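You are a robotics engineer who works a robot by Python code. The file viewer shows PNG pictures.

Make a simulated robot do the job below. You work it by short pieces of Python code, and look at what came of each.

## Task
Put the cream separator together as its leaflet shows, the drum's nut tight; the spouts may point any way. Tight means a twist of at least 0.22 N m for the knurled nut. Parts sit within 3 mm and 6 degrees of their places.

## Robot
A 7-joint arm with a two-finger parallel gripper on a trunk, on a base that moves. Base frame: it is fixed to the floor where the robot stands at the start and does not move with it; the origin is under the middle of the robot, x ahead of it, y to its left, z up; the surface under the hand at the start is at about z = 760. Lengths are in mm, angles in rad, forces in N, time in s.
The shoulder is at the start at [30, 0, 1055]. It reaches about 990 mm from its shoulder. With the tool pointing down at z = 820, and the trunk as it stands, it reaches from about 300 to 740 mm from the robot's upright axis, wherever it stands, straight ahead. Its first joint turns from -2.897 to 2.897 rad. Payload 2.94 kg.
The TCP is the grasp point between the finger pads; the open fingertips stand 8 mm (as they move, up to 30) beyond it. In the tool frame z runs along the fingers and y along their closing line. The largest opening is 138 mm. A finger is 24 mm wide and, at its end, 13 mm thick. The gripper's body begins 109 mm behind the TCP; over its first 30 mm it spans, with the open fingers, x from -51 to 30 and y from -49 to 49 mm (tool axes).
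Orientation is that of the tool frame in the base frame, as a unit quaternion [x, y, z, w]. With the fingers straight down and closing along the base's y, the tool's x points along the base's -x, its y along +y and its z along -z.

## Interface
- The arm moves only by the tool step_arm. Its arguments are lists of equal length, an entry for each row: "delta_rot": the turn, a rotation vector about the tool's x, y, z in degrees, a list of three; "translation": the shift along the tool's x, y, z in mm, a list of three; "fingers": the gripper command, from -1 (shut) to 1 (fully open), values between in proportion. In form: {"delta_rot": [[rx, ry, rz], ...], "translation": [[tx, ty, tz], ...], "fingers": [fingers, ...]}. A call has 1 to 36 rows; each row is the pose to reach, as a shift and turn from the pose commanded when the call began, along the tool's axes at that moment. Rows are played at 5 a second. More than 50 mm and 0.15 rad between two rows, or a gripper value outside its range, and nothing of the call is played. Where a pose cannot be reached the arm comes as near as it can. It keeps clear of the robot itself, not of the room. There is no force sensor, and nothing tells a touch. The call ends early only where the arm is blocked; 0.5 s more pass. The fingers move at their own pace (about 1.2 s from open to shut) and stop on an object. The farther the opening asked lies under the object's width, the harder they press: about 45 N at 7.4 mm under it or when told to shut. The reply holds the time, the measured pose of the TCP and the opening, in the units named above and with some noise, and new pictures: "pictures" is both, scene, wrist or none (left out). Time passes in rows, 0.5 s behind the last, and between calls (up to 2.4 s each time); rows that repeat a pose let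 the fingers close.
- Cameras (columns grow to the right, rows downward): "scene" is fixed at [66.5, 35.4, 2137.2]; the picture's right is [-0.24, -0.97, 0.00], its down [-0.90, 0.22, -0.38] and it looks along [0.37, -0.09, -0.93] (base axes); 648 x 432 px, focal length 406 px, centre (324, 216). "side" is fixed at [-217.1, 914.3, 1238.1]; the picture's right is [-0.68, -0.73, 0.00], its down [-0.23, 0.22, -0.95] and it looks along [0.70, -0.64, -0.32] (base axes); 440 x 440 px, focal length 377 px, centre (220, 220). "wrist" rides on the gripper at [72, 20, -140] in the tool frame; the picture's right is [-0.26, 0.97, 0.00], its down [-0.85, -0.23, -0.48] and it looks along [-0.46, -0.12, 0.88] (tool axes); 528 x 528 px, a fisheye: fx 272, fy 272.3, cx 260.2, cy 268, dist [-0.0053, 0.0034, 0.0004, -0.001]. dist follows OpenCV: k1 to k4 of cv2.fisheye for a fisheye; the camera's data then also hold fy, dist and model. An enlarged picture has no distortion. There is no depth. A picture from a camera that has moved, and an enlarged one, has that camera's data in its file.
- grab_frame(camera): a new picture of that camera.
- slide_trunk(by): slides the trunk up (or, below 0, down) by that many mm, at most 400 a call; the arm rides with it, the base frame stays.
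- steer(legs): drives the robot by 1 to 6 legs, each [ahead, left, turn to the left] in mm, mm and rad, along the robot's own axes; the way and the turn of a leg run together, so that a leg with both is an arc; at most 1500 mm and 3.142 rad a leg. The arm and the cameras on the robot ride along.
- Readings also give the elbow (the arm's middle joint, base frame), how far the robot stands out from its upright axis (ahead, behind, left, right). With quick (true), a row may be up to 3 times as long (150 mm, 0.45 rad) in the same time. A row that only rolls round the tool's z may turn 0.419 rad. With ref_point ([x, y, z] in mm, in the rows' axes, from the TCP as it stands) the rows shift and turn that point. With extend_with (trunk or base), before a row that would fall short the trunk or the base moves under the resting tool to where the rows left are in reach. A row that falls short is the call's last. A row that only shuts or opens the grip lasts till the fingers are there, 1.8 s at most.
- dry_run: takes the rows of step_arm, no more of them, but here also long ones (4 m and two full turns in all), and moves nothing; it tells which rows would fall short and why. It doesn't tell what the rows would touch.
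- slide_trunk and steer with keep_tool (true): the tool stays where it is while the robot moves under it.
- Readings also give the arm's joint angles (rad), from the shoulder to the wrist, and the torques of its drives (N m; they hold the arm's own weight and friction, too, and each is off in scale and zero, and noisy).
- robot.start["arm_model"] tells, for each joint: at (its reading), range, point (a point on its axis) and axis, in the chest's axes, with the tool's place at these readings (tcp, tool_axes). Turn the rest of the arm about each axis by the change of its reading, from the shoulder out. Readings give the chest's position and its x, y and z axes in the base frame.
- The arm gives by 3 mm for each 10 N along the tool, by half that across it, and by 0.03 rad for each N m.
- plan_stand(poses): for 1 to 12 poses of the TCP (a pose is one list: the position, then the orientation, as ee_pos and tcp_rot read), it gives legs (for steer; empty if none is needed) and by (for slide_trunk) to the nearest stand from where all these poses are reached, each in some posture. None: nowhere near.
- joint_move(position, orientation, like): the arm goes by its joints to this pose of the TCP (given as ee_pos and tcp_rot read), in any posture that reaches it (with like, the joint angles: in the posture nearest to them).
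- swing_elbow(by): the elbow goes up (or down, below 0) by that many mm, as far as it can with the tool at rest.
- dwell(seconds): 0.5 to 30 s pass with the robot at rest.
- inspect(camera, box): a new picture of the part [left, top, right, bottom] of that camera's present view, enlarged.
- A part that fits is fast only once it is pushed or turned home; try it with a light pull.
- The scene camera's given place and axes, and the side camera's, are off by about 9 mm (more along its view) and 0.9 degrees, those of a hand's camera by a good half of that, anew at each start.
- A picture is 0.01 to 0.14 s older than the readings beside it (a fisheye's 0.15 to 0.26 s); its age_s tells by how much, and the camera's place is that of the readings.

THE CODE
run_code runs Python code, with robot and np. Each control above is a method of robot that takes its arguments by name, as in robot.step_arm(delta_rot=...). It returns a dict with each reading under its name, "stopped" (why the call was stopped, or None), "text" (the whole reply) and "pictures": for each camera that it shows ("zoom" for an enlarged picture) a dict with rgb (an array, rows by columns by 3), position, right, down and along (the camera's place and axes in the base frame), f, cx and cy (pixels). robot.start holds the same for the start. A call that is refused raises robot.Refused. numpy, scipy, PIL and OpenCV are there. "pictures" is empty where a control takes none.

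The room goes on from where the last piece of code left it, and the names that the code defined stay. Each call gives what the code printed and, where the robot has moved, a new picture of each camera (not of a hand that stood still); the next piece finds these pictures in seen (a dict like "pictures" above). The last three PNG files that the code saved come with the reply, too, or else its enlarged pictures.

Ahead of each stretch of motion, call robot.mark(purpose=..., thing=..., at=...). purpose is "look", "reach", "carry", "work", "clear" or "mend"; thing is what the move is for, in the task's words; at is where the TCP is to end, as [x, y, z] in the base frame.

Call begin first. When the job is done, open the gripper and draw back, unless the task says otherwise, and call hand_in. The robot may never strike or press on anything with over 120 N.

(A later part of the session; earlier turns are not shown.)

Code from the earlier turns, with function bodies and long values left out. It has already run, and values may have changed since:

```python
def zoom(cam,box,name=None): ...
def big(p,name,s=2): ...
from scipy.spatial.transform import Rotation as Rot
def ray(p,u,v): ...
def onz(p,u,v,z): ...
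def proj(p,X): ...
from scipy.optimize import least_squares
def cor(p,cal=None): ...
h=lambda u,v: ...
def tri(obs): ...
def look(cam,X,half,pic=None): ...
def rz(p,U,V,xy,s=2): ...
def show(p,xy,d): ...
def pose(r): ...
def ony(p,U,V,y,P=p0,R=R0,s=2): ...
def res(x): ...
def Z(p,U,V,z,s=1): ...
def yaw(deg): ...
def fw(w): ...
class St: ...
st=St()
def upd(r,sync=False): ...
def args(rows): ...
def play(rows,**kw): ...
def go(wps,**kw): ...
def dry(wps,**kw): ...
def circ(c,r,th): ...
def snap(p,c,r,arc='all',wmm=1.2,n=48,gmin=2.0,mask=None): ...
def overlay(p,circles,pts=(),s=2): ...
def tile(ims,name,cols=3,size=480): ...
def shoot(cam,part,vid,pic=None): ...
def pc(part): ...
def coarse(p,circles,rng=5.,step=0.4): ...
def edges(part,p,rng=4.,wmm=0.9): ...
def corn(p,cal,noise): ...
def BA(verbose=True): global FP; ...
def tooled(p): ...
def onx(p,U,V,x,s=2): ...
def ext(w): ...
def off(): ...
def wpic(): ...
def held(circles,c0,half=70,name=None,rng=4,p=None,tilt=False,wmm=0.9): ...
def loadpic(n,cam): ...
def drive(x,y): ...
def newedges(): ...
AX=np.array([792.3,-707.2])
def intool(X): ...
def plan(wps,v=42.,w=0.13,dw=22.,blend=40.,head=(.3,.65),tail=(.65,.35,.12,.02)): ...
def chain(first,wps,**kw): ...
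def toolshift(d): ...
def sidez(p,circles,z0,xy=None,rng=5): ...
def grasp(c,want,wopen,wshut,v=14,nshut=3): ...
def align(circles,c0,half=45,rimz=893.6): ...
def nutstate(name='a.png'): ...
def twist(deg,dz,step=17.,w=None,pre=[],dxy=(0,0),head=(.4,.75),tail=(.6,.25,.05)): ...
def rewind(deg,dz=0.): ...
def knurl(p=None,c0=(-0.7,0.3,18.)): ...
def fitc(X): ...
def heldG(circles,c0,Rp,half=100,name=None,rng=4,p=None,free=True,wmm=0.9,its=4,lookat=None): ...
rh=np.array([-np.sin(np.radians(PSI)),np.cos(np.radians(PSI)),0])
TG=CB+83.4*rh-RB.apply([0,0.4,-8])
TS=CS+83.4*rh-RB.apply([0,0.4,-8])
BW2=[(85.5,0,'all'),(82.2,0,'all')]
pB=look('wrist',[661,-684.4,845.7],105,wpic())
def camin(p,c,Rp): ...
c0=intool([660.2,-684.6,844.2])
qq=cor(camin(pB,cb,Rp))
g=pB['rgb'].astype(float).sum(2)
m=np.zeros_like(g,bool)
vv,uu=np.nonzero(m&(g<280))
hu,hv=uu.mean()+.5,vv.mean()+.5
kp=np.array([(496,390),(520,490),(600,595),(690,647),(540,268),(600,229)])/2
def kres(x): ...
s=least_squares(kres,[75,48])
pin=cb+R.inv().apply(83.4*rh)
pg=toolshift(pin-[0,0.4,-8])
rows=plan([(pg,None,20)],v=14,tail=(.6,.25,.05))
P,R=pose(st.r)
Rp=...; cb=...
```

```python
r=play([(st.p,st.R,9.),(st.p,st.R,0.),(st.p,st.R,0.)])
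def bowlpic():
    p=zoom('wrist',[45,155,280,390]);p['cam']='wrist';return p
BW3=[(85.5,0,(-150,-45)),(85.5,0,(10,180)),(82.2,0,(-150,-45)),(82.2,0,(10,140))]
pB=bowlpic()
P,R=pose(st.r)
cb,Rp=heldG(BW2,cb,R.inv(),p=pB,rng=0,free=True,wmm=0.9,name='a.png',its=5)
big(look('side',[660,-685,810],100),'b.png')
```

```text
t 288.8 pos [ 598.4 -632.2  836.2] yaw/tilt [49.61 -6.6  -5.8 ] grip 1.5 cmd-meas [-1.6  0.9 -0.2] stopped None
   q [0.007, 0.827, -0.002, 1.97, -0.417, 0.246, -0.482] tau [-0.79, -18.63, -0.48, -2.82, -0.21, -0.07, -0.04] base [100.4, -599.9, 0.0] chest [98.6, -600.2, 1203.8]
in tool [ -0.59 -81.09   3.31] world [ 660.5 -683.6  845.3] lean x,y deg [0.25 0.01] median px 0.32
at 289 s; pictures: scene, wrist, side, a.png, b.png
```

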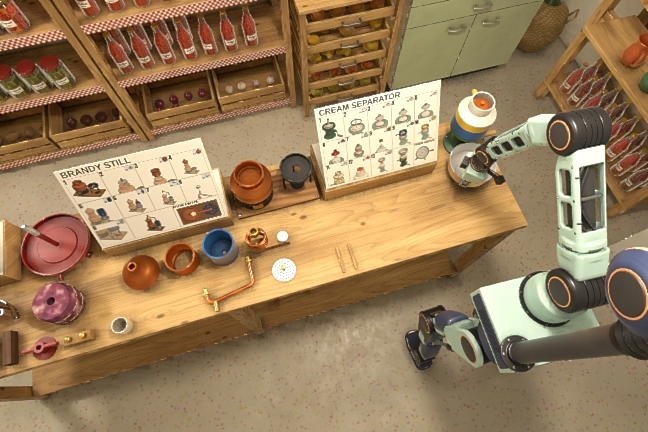

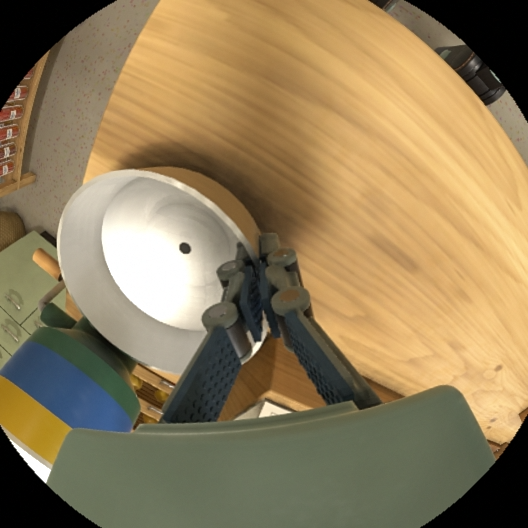

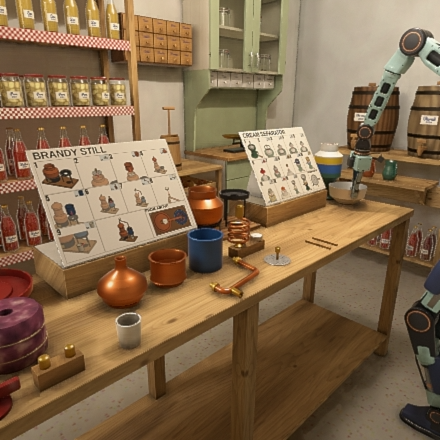

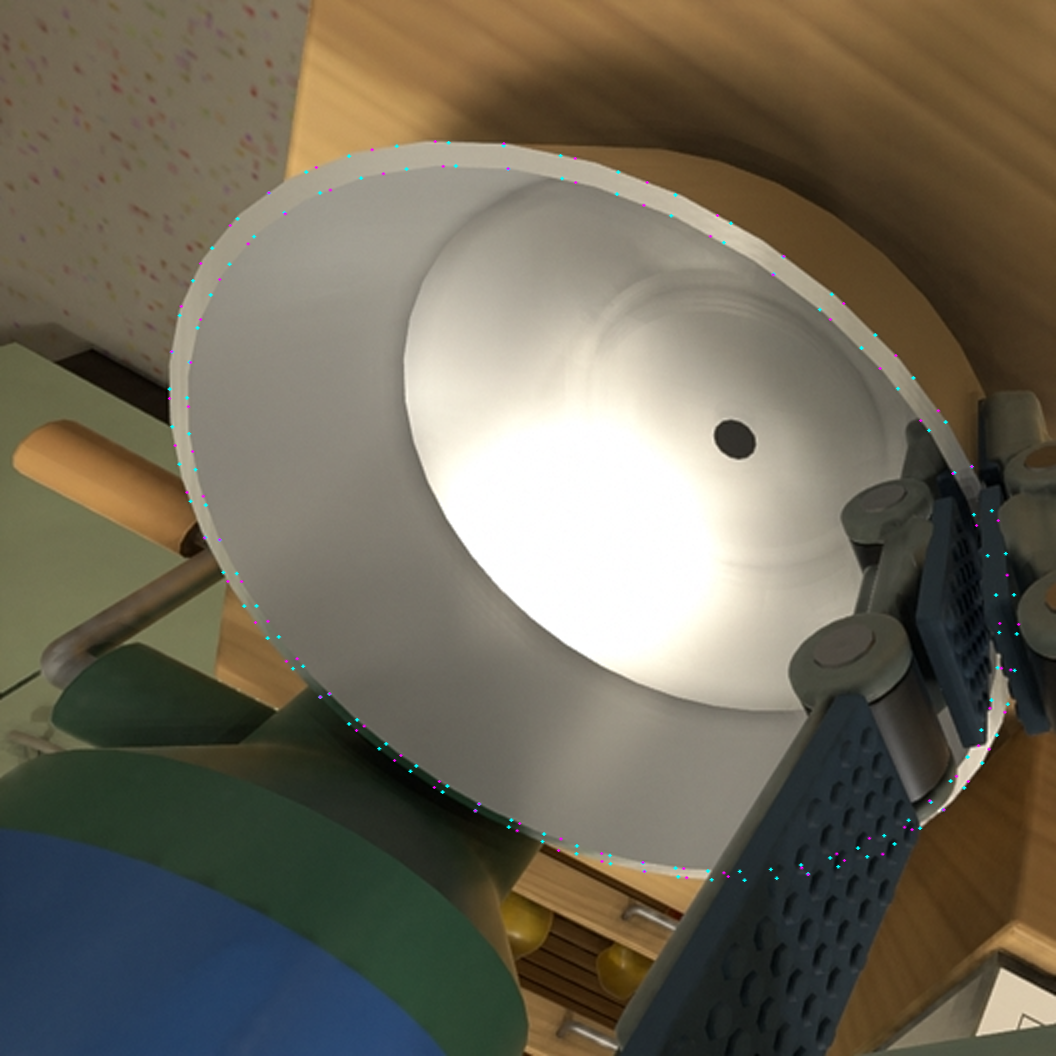

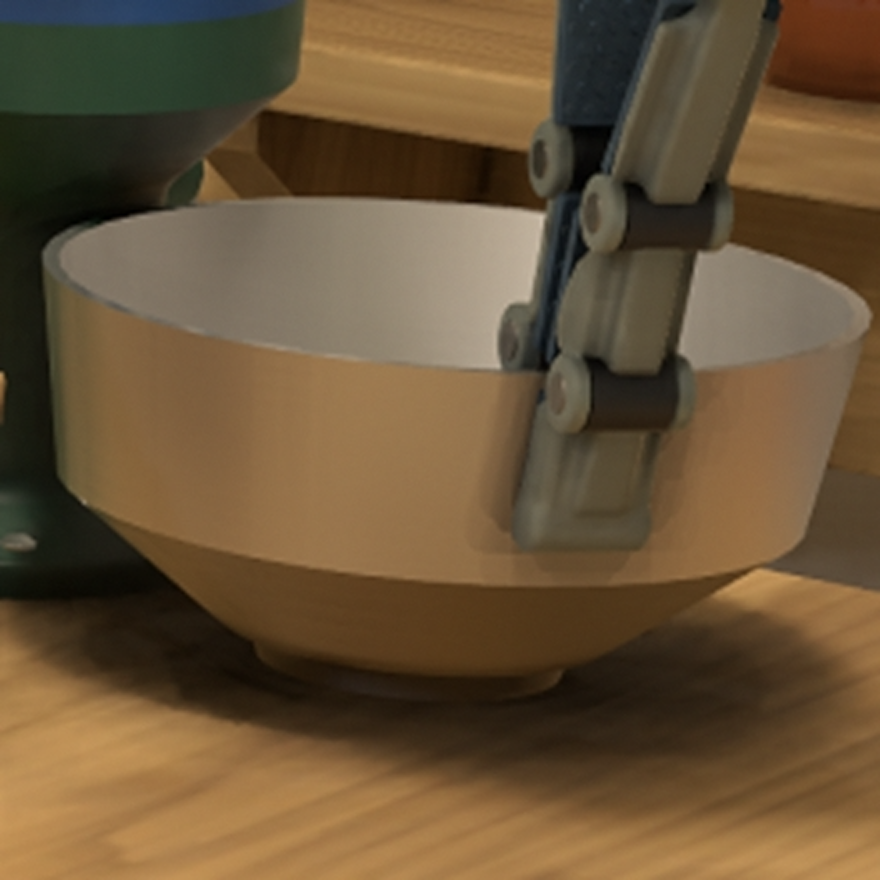

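```python
robot.mark(purpose='carry',thing='steel bowl',at=[float(x) for x in TS])
u=np.array([-0.987,0.16,0]);pg=st.p.copy();cb0,Rp0=cb,Rp
r=go([(pg+u*6+[0,0,6],),(pg+u*40+[0,0,29],),(pg+u*44+[0,0,42],)],v=[6,11,11],blend=[3,6],head=(.5,.8),tail=(.6,.3,.08))
pB=bowlpic()
cb,Rp=heldG(BW2,cb0,Rp0,p=pB,rng=0,free=True,wmm=1.2,name='a.png',its=7)
big(look('side',[630,-680,850],120),'b.png')
```

```text
t 291.0 pos [ 554.9 -624.4  876.6] yaw/tilt [49.77 -6.67 -5.64] grip 1.5 cmd-meas [-1.5  0.2  1.4] stopped None
   q [-0.016, 0.663, -0.005, 2.143, -0.412, 0.241, -0.468] tau [-0.07, -17.39, -0.38, -2.73, -0.21, -0.18, -0.08] base [100.4, -599.9, 0.0] chest [98.6, -600.2, 1203.7]
in tool [ -0.62 -81.67   5.59] world [ 617.9 -676.3  883.5] lean x,y deg [ 1.38 -1.13] median px 0.34
at 291 s; pictures: scene, wrist, side, a.png, b.png
```

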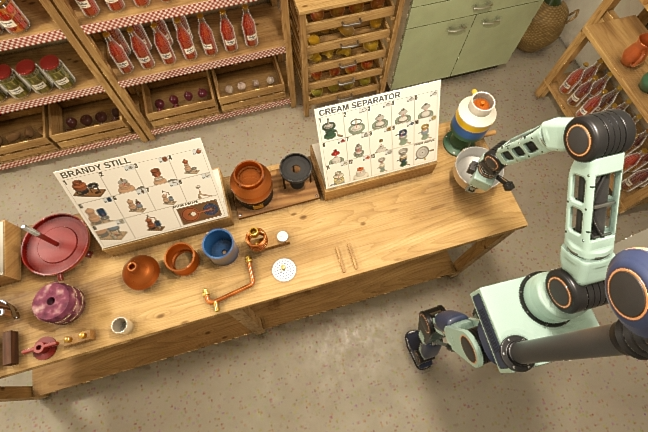

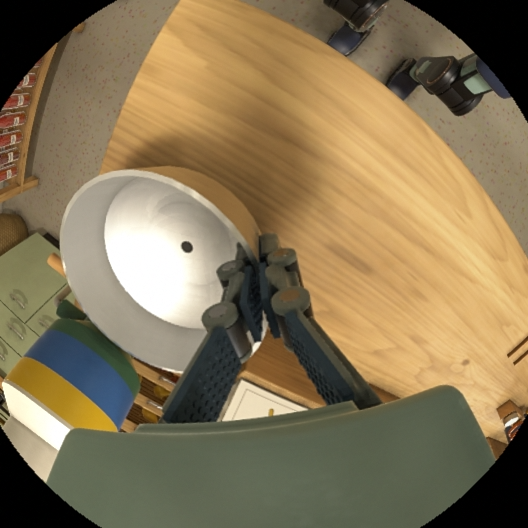

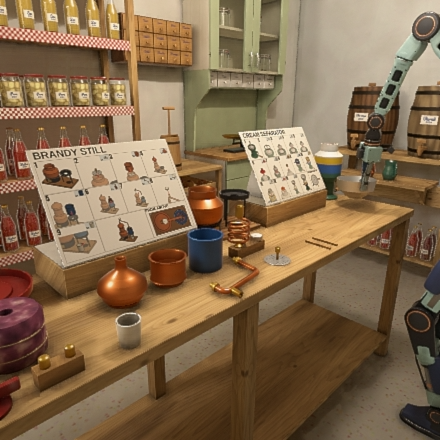

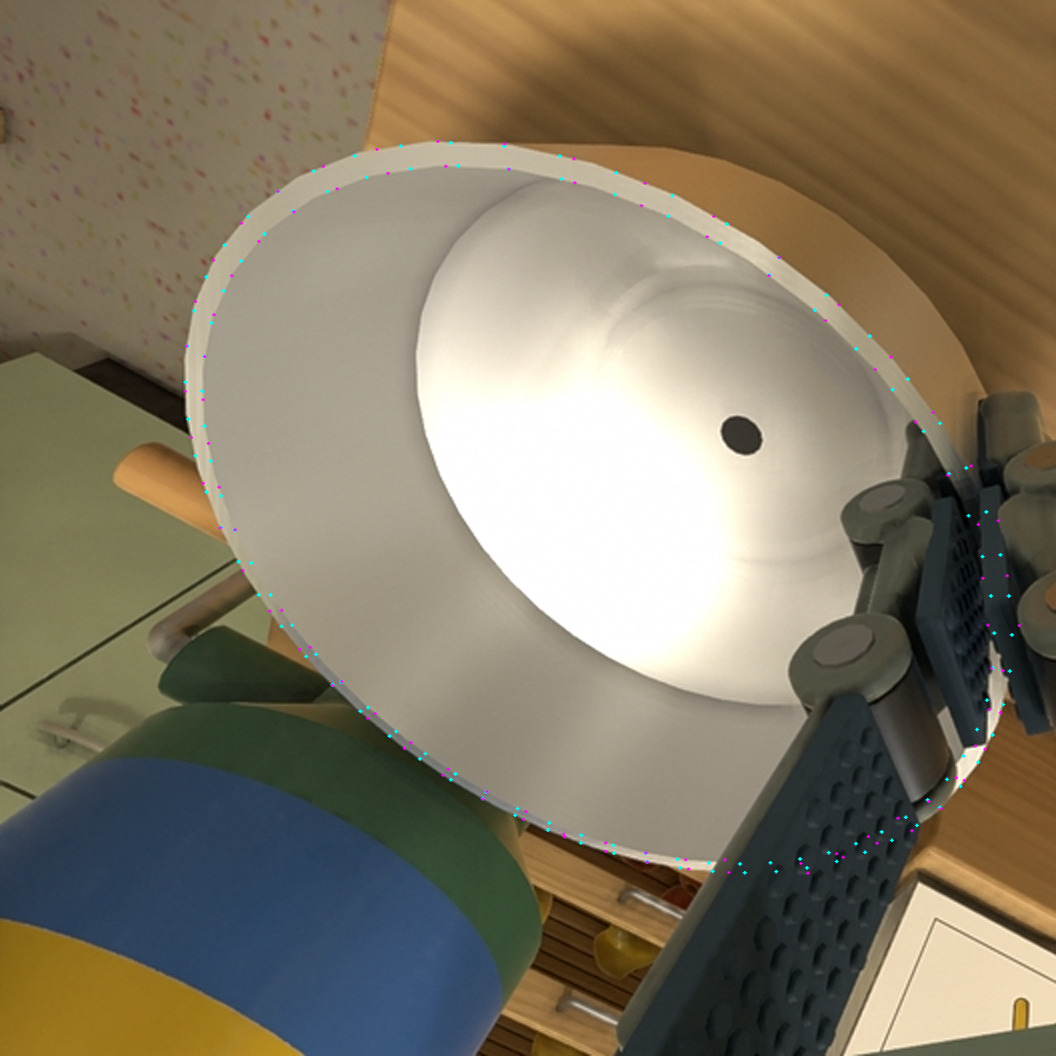

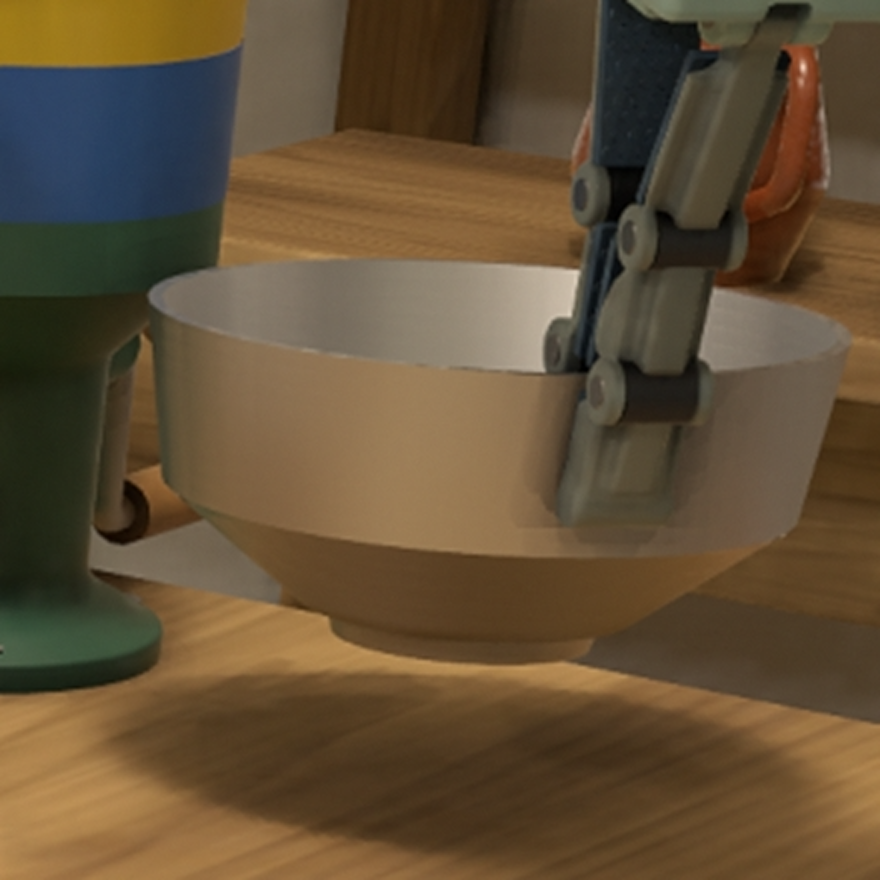

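```python
P,R=pose(st.r)
up=(st.R*Rp).apply([0,0,1])-[np.radians(0.15),0,0];print(np.degrees(up[:2]))
Rc=Rot.from_rotvec(np.cross(up/np.linalg.norm(up),[0,0,1]))
RL=Rc*st.R
tcp=lambda C:np.array(C,float)-RL.apply(cb)
AXc=[789.2,-705.6]
wps=[(tcp([615,-676,980]),RL),(tcp([617,-676,1085]),),(tcp([690,-689,1140]),),(tcp([*AXc,1140]),),(tcp([*AXc,1122]),)]
rows=plan(wps,v=[26,30,28,24,12],blend=[20,40,35,9],head=(.25,.5,.8))
d=robot.dry_run(**args(rows));print(len(rows),d['text'],rows[-1][0])
if 'every row' in d['text']:
    r=play(rows)
    pB=bowlpic()
    cb,Rp=heldG(BW2,cb,Rp,p=pB,rng=0,free=True,wmm=1.0,name='a.png',its=6)
    S2=look('side',[*AX,1050],100);big(S2,'b.png')
    big(wpic(),'w.png')
```

```text
[ 1.00714527 -0.97640201]
20 every row is in reach [ 726.48589444 -653.80105024 1112.75309815]
t 295.1 pos [ 728.8 -654.8 1111.5] yaw/tilt [49.69 -7.77 -6.66] grip 1.5 cmd-meas [-2.3  1.   1.3] stopped None
   q [0.129, 0.59, 0.138, 1.381, -0.218, 1.045, -0.799] tau [-0.27, -21.62, 0.22, -7.42, -0.44, -0.36, -0.12] base [100.4, -599.9, 0.0] chest [98.8, -600.2, 1203.8]
in tool [ -0.59 -81.82   5.83] world [ 791.8 -706.6 1120.3] lean x,y deg [ 0.3  -0.14] median px 0.31
at 295 s; pictures: scene, wrist, side, a.png, b.png, w.png
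```

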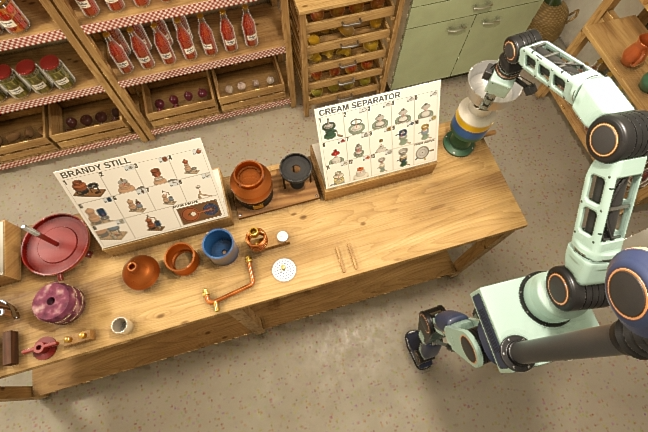

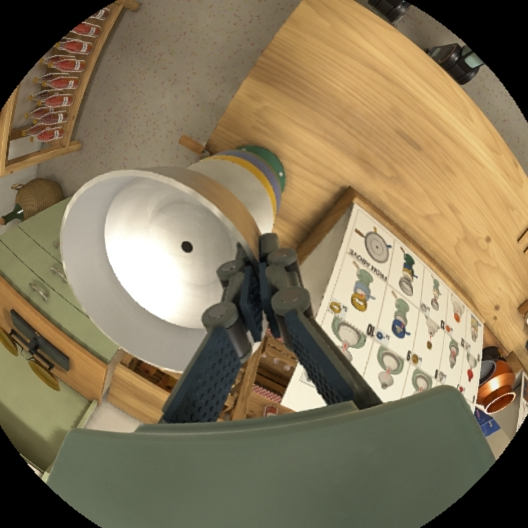

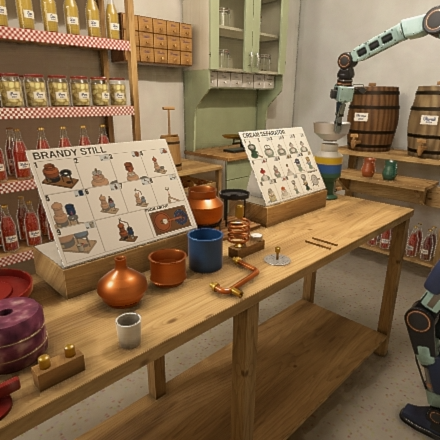

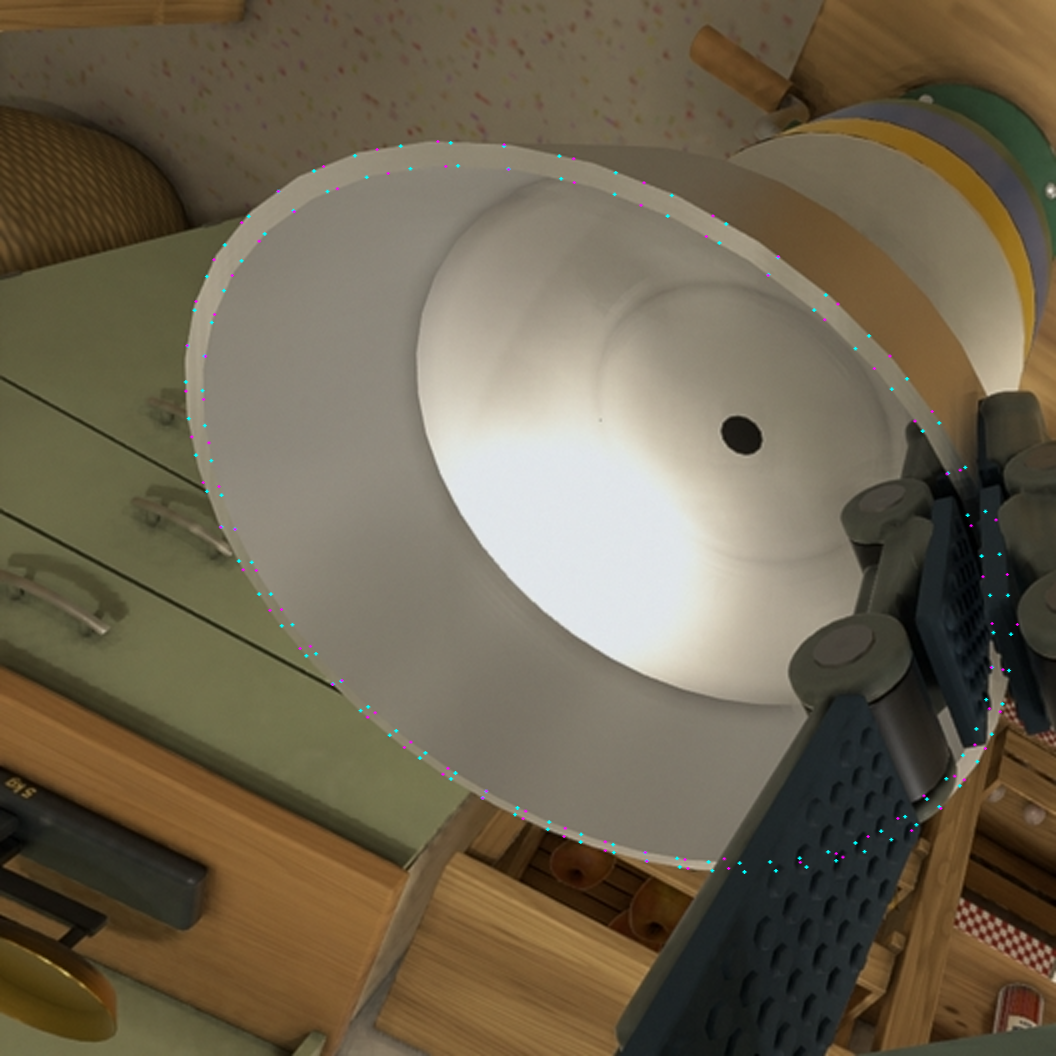

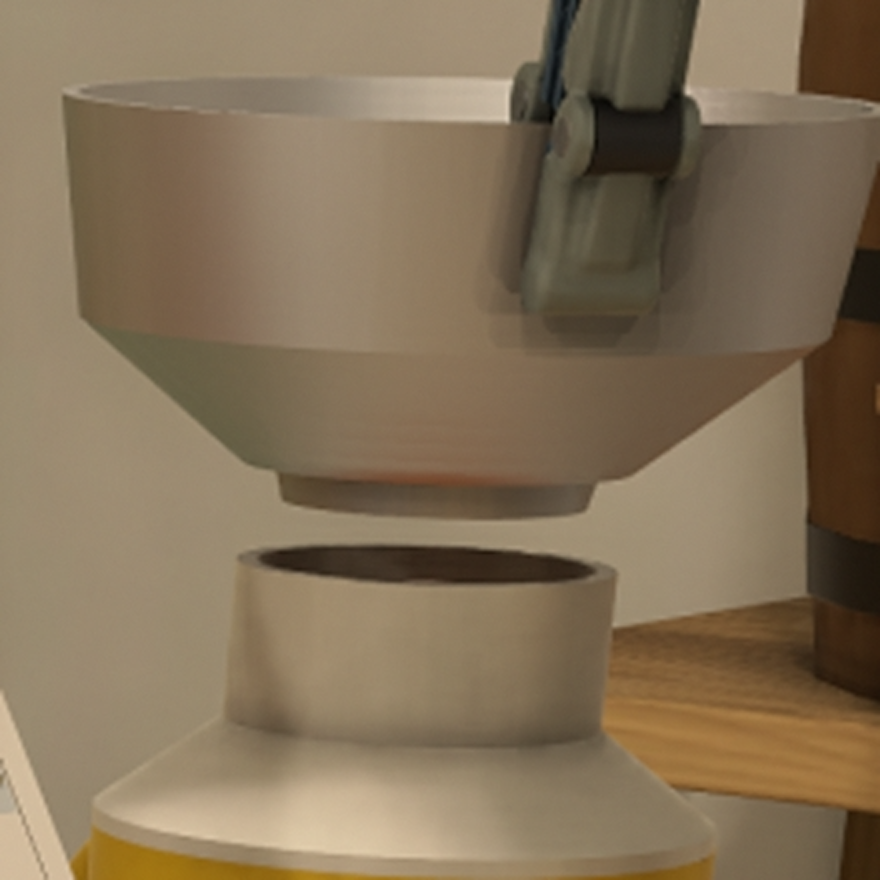

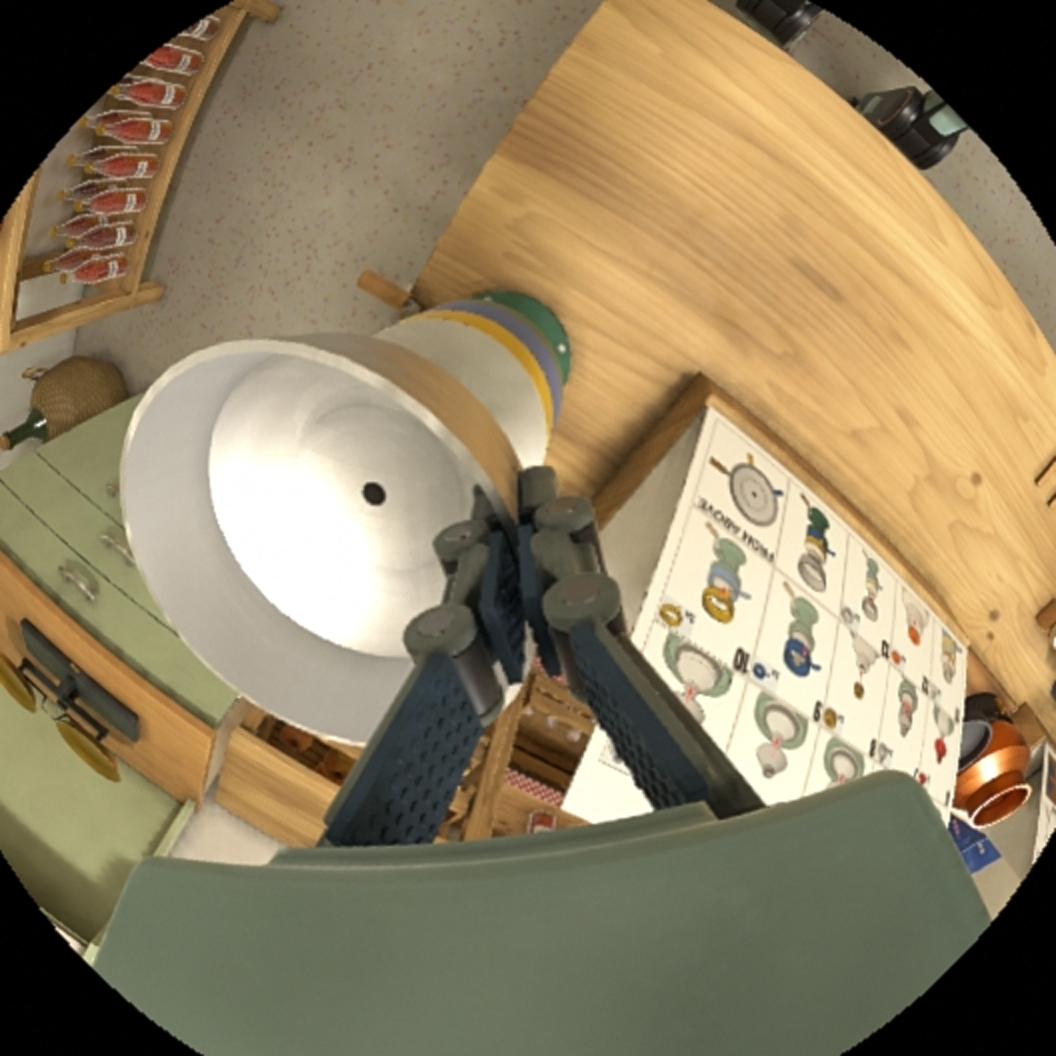

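```python
P,R=pose(st.r)
pS=zoom('wrist',[175,135,300,260]);pS['cam']='wrist'
SK=[(66,54.3,(-55,60)),(66,90.3,(-55,55))]
cs_,_=heldG(SK,intool([791.3,-705.8,1023.8]),R.inv(),p=pS,rng=2,free=False,wmm=0.8,name='a.png',its=5)
foot=cb+Rp.apply([0,0,-85.3])
print('foot - mouth (world)',R.apply(foot-cs_))
S3=look('side',[*AX,1030],45);big(S3,'b.png')
```

```text
in tool [ -0.99 -63.44 105.  ] world [ 791.6 -706.1 1019.4] lean x,y deg [-0.  0.] median px 0.56
foot - mouth (world) [-0.22061904 -0.28471628 15.56860229]
at 295 s; pictures: a.png, b.png
```

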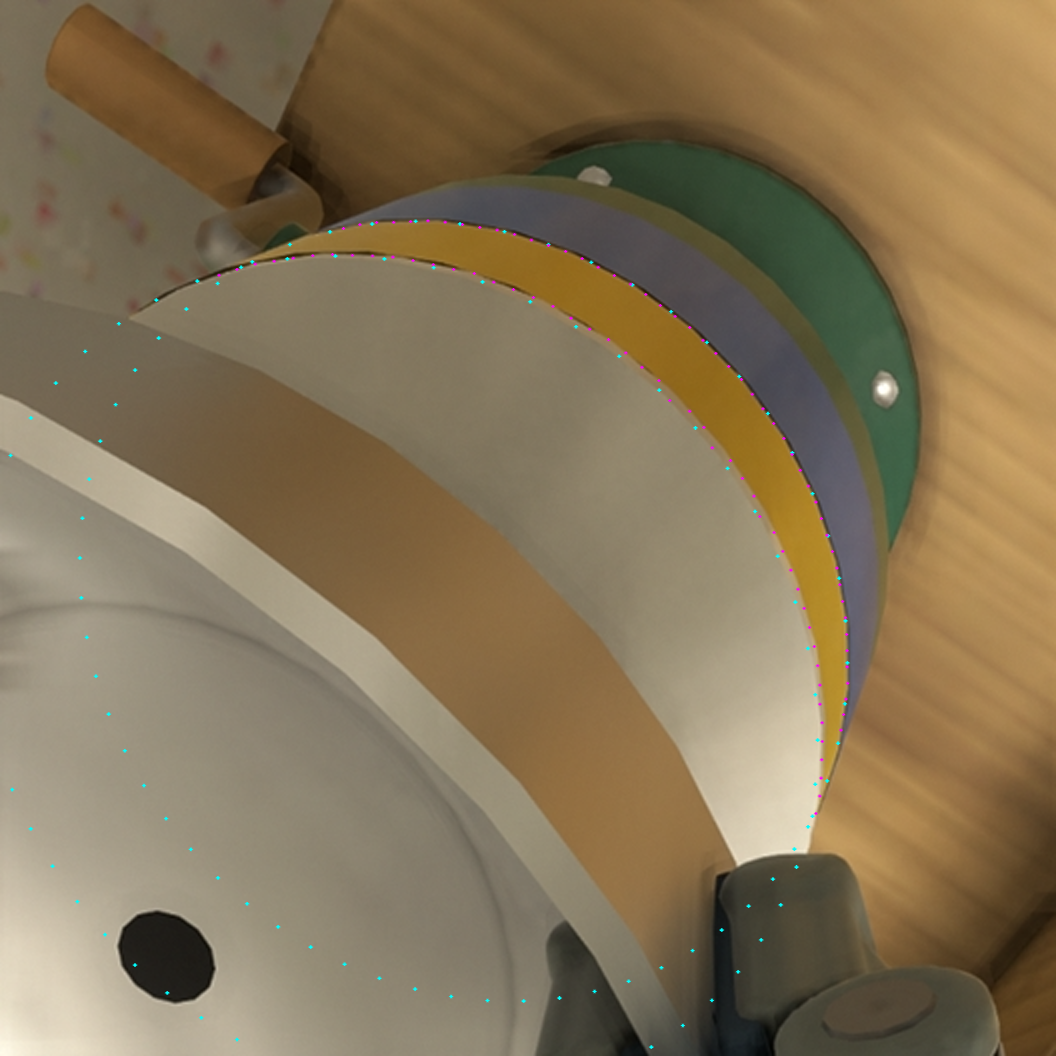

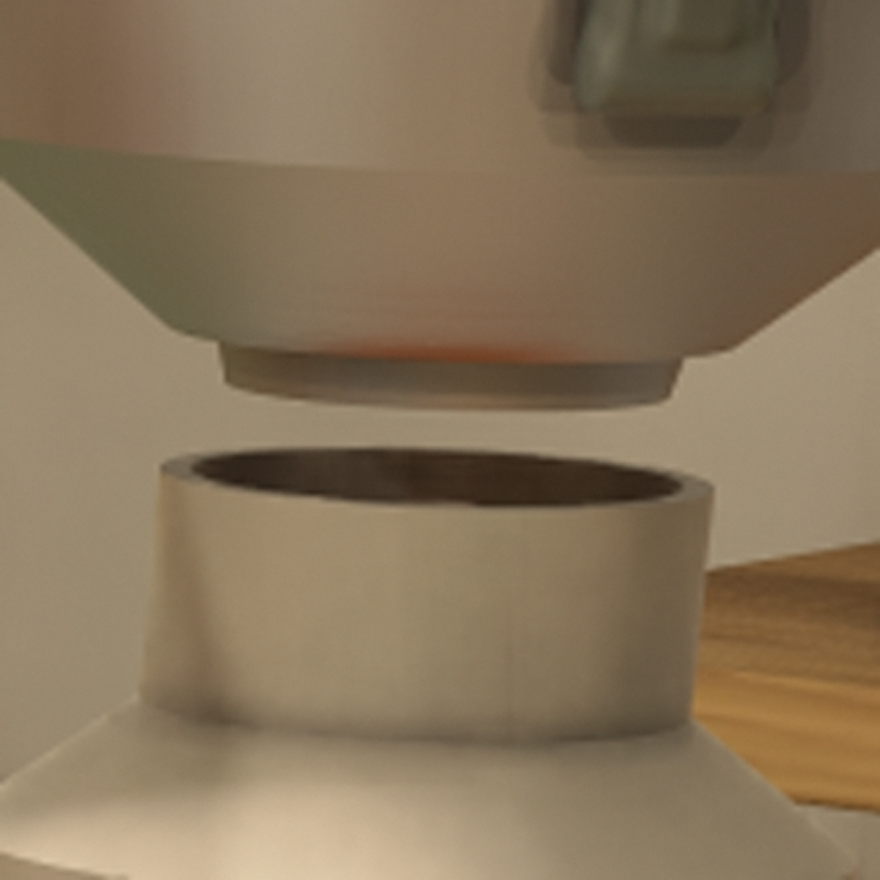

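```python
show(S3,AX,{'neckL':(162,466),'neckR':(713,487),'footL':(225,381),'footR':(671,396),'shL':(176,328),'shR':(728,347)})
```

```text
{'neckL': (-39.9, 1024.2), 'neckR': (39.5, 1024.3), 'footL': (-31.9, 1037.1), 'footR': (32.2, 1037.3), 'shL': (-39.7, 1044.6), 'shR': (39.6, 1044.8)}
at 295 s; pictures: none, as the robot has not moved
```

```python
r=go([(st.p+[-0.2,0,-21.2],)],v=5,tail=(.7,.45,.25,.08))
pB=bowlpic()
cb,Rp=heldG(BW2,cb,Rp,p=pB,rng=0,free=True,wmm=1.0,its=6)
P,R=pose(st.r)
pS=zoom('wrist',[175,135,300,260]);pS['cam']='wrist'
cs2,_=heldG([(66,58.3,(-55,60)),(66,90.3,(-55,55))],cs_+R.inv().apply([0,0,22]),R.inv(),p=pS,rng=1.5,free=False,wmm=0.8,name='a.png',its=5)
print('foot - mouth (world)',R.apply(cb+Rp.apply([0,0,-85.3])-cs2))
S3=look('side',[*AX,1030],45);big(S3,'b.png')
big(look('side',[*AX,1030],110),'c.png')
```

```text
t 296.9 pos [ 728.  -654.6 1091.9] yaw/tilt [49.69 -7.77 -6.66] grip 1.5 cmd-meas [-1.7  0.8 -0.3] stopped None
   q [0.126, 0.607, 0.133, 1.417, -0.225, 0.991, -0.787] tau [-0.72, -20.59, 0.2, -7.01, -0.32, -0.1, -0.14] base [100.4, -599.9, 0.0] chest [98.6, -600.1, 1203.8]
in tool [ -0.6  -81.8    5.82] world [ 791.  -706.4 1100.7] lean x,y deg [ 0.31 -0.13] median px 0.33
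in tool [ -1.06 -67.75  84.11] world [ 791.2 -706.2 1021.1] lean x,y deg [0. 0.] median px 0.47
foot - mouth (world) [-0.72872355 -0.01373627 -5.75622443]
at 297 s; pictures: scene, wrist, side, a.png, b.png, c.png
```

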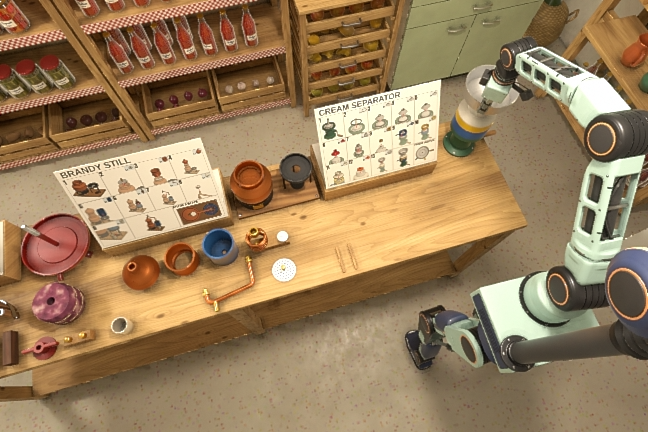

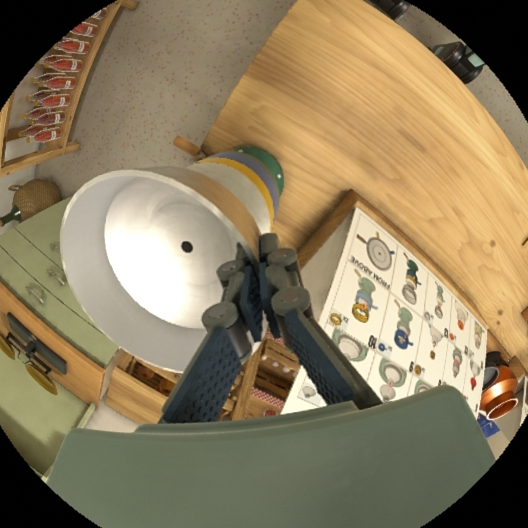

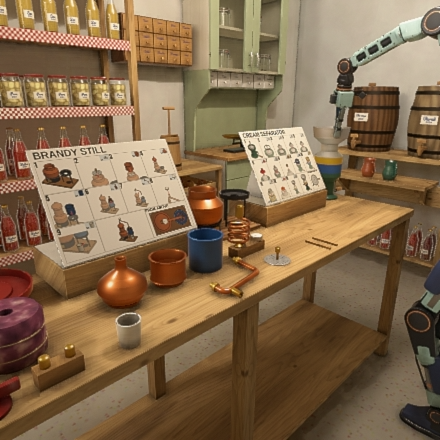

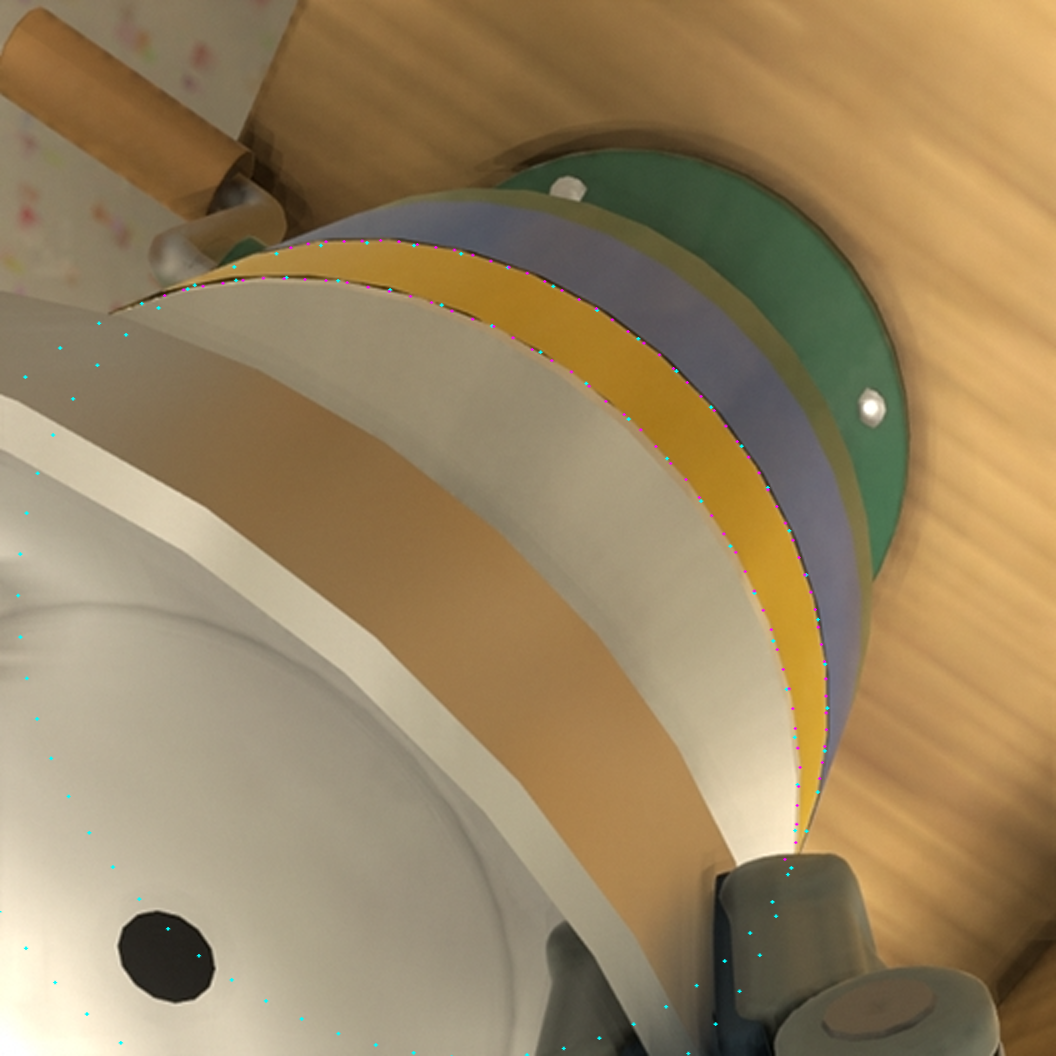

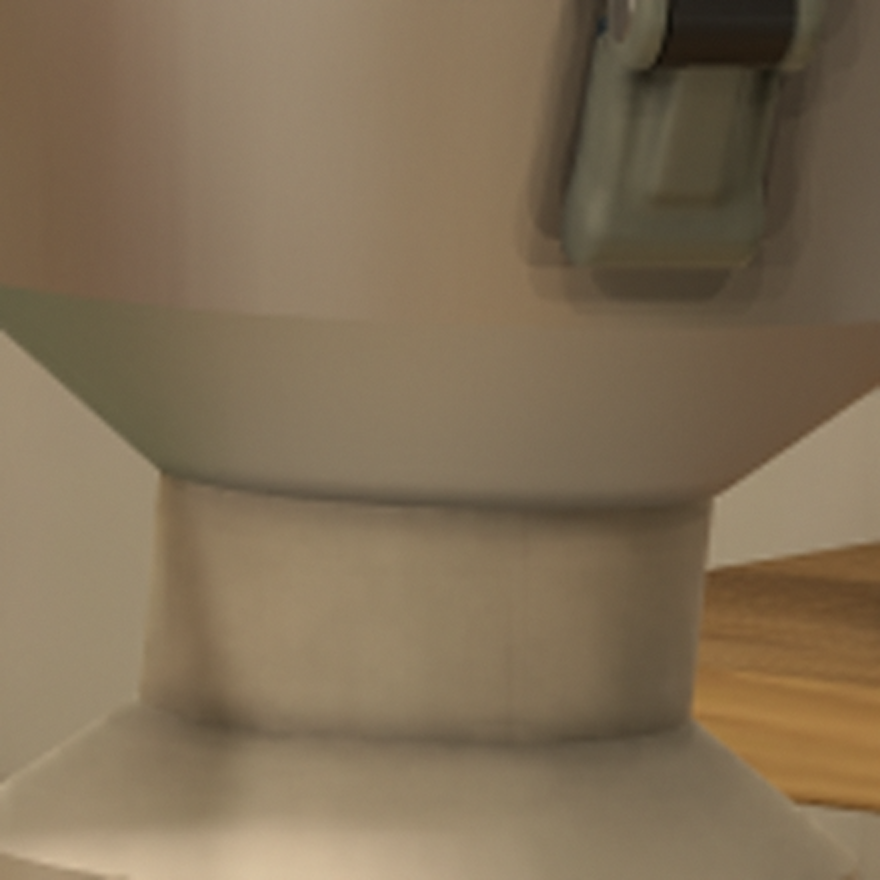

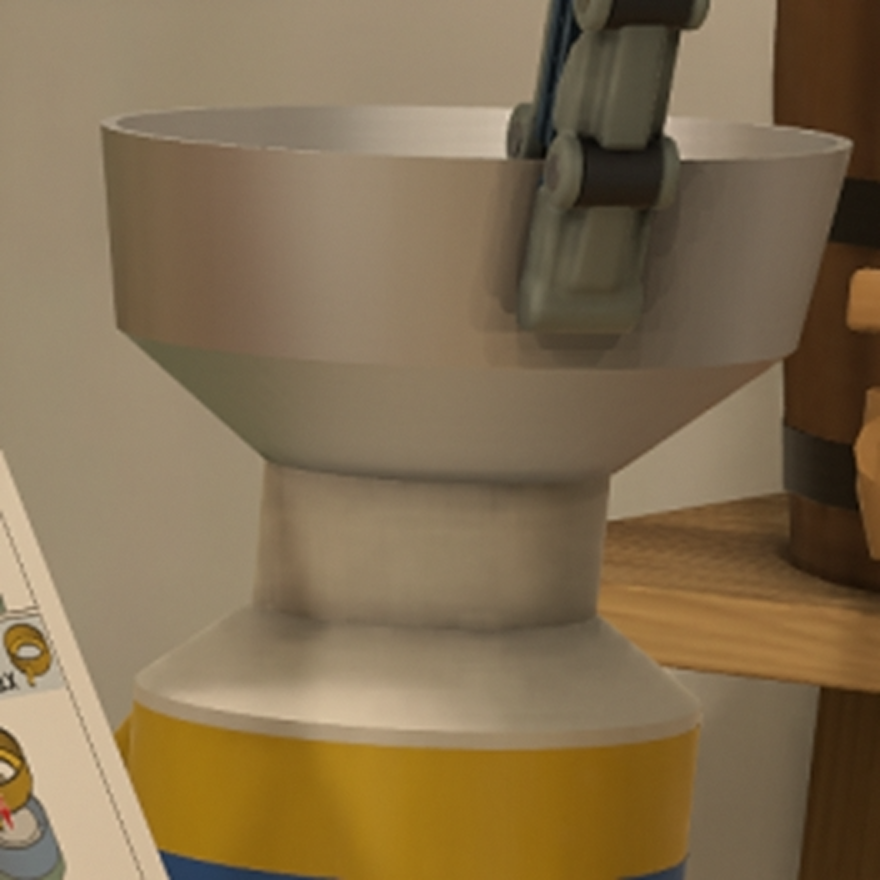

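```python
p0=st.p+[0,0,-0.6];zt=st.R.apply([0,0,1])
p1=p0-zt*62;p2=np.array([590.,-610.,1170.])
rows=chain([(p0,st.R,0.),(p0,st.R,28.),(p0,st.R,28.)],[(p1,None,28),(p2,None,70)],v=[16,32],blend=[10])
d=robot.dry_run(**args(rows));print(len(rows),d['text'])
if 'every row' in d['text']:
    robot.mark(purpose='clear',thing='steel bowl',at=[float(x) for x in p2])
    r=play(rows)
    S4=look('side',[*AX,950],200);big(S4,'b.png')
    big(wpic(),'w.png')
    S5=look('side',[*AX,1040],110);big(S5,'c.png')
```

```text
15 every row is in reach
t 300.4 pos [ 593.  -609.7 1169.2] yaw/tilt [49.79 -7.87 -6.6 ] grip 69.7 cmd-meas [-3.  -0.3  0.8] stopped None
   q [0.101, 0.173, 0.169, 1.831, -0.176, 1.018, -0.731] tau [-0.47, -13.62, 0.1, -6.71, -0.3, -0.01, -0.12] base [100.4, -599.9, 0.0] chest [98.6, -600.1, 1203.8]
at 300 s; pictures: scene, wrist, side, b.png, w.png, c.png
```

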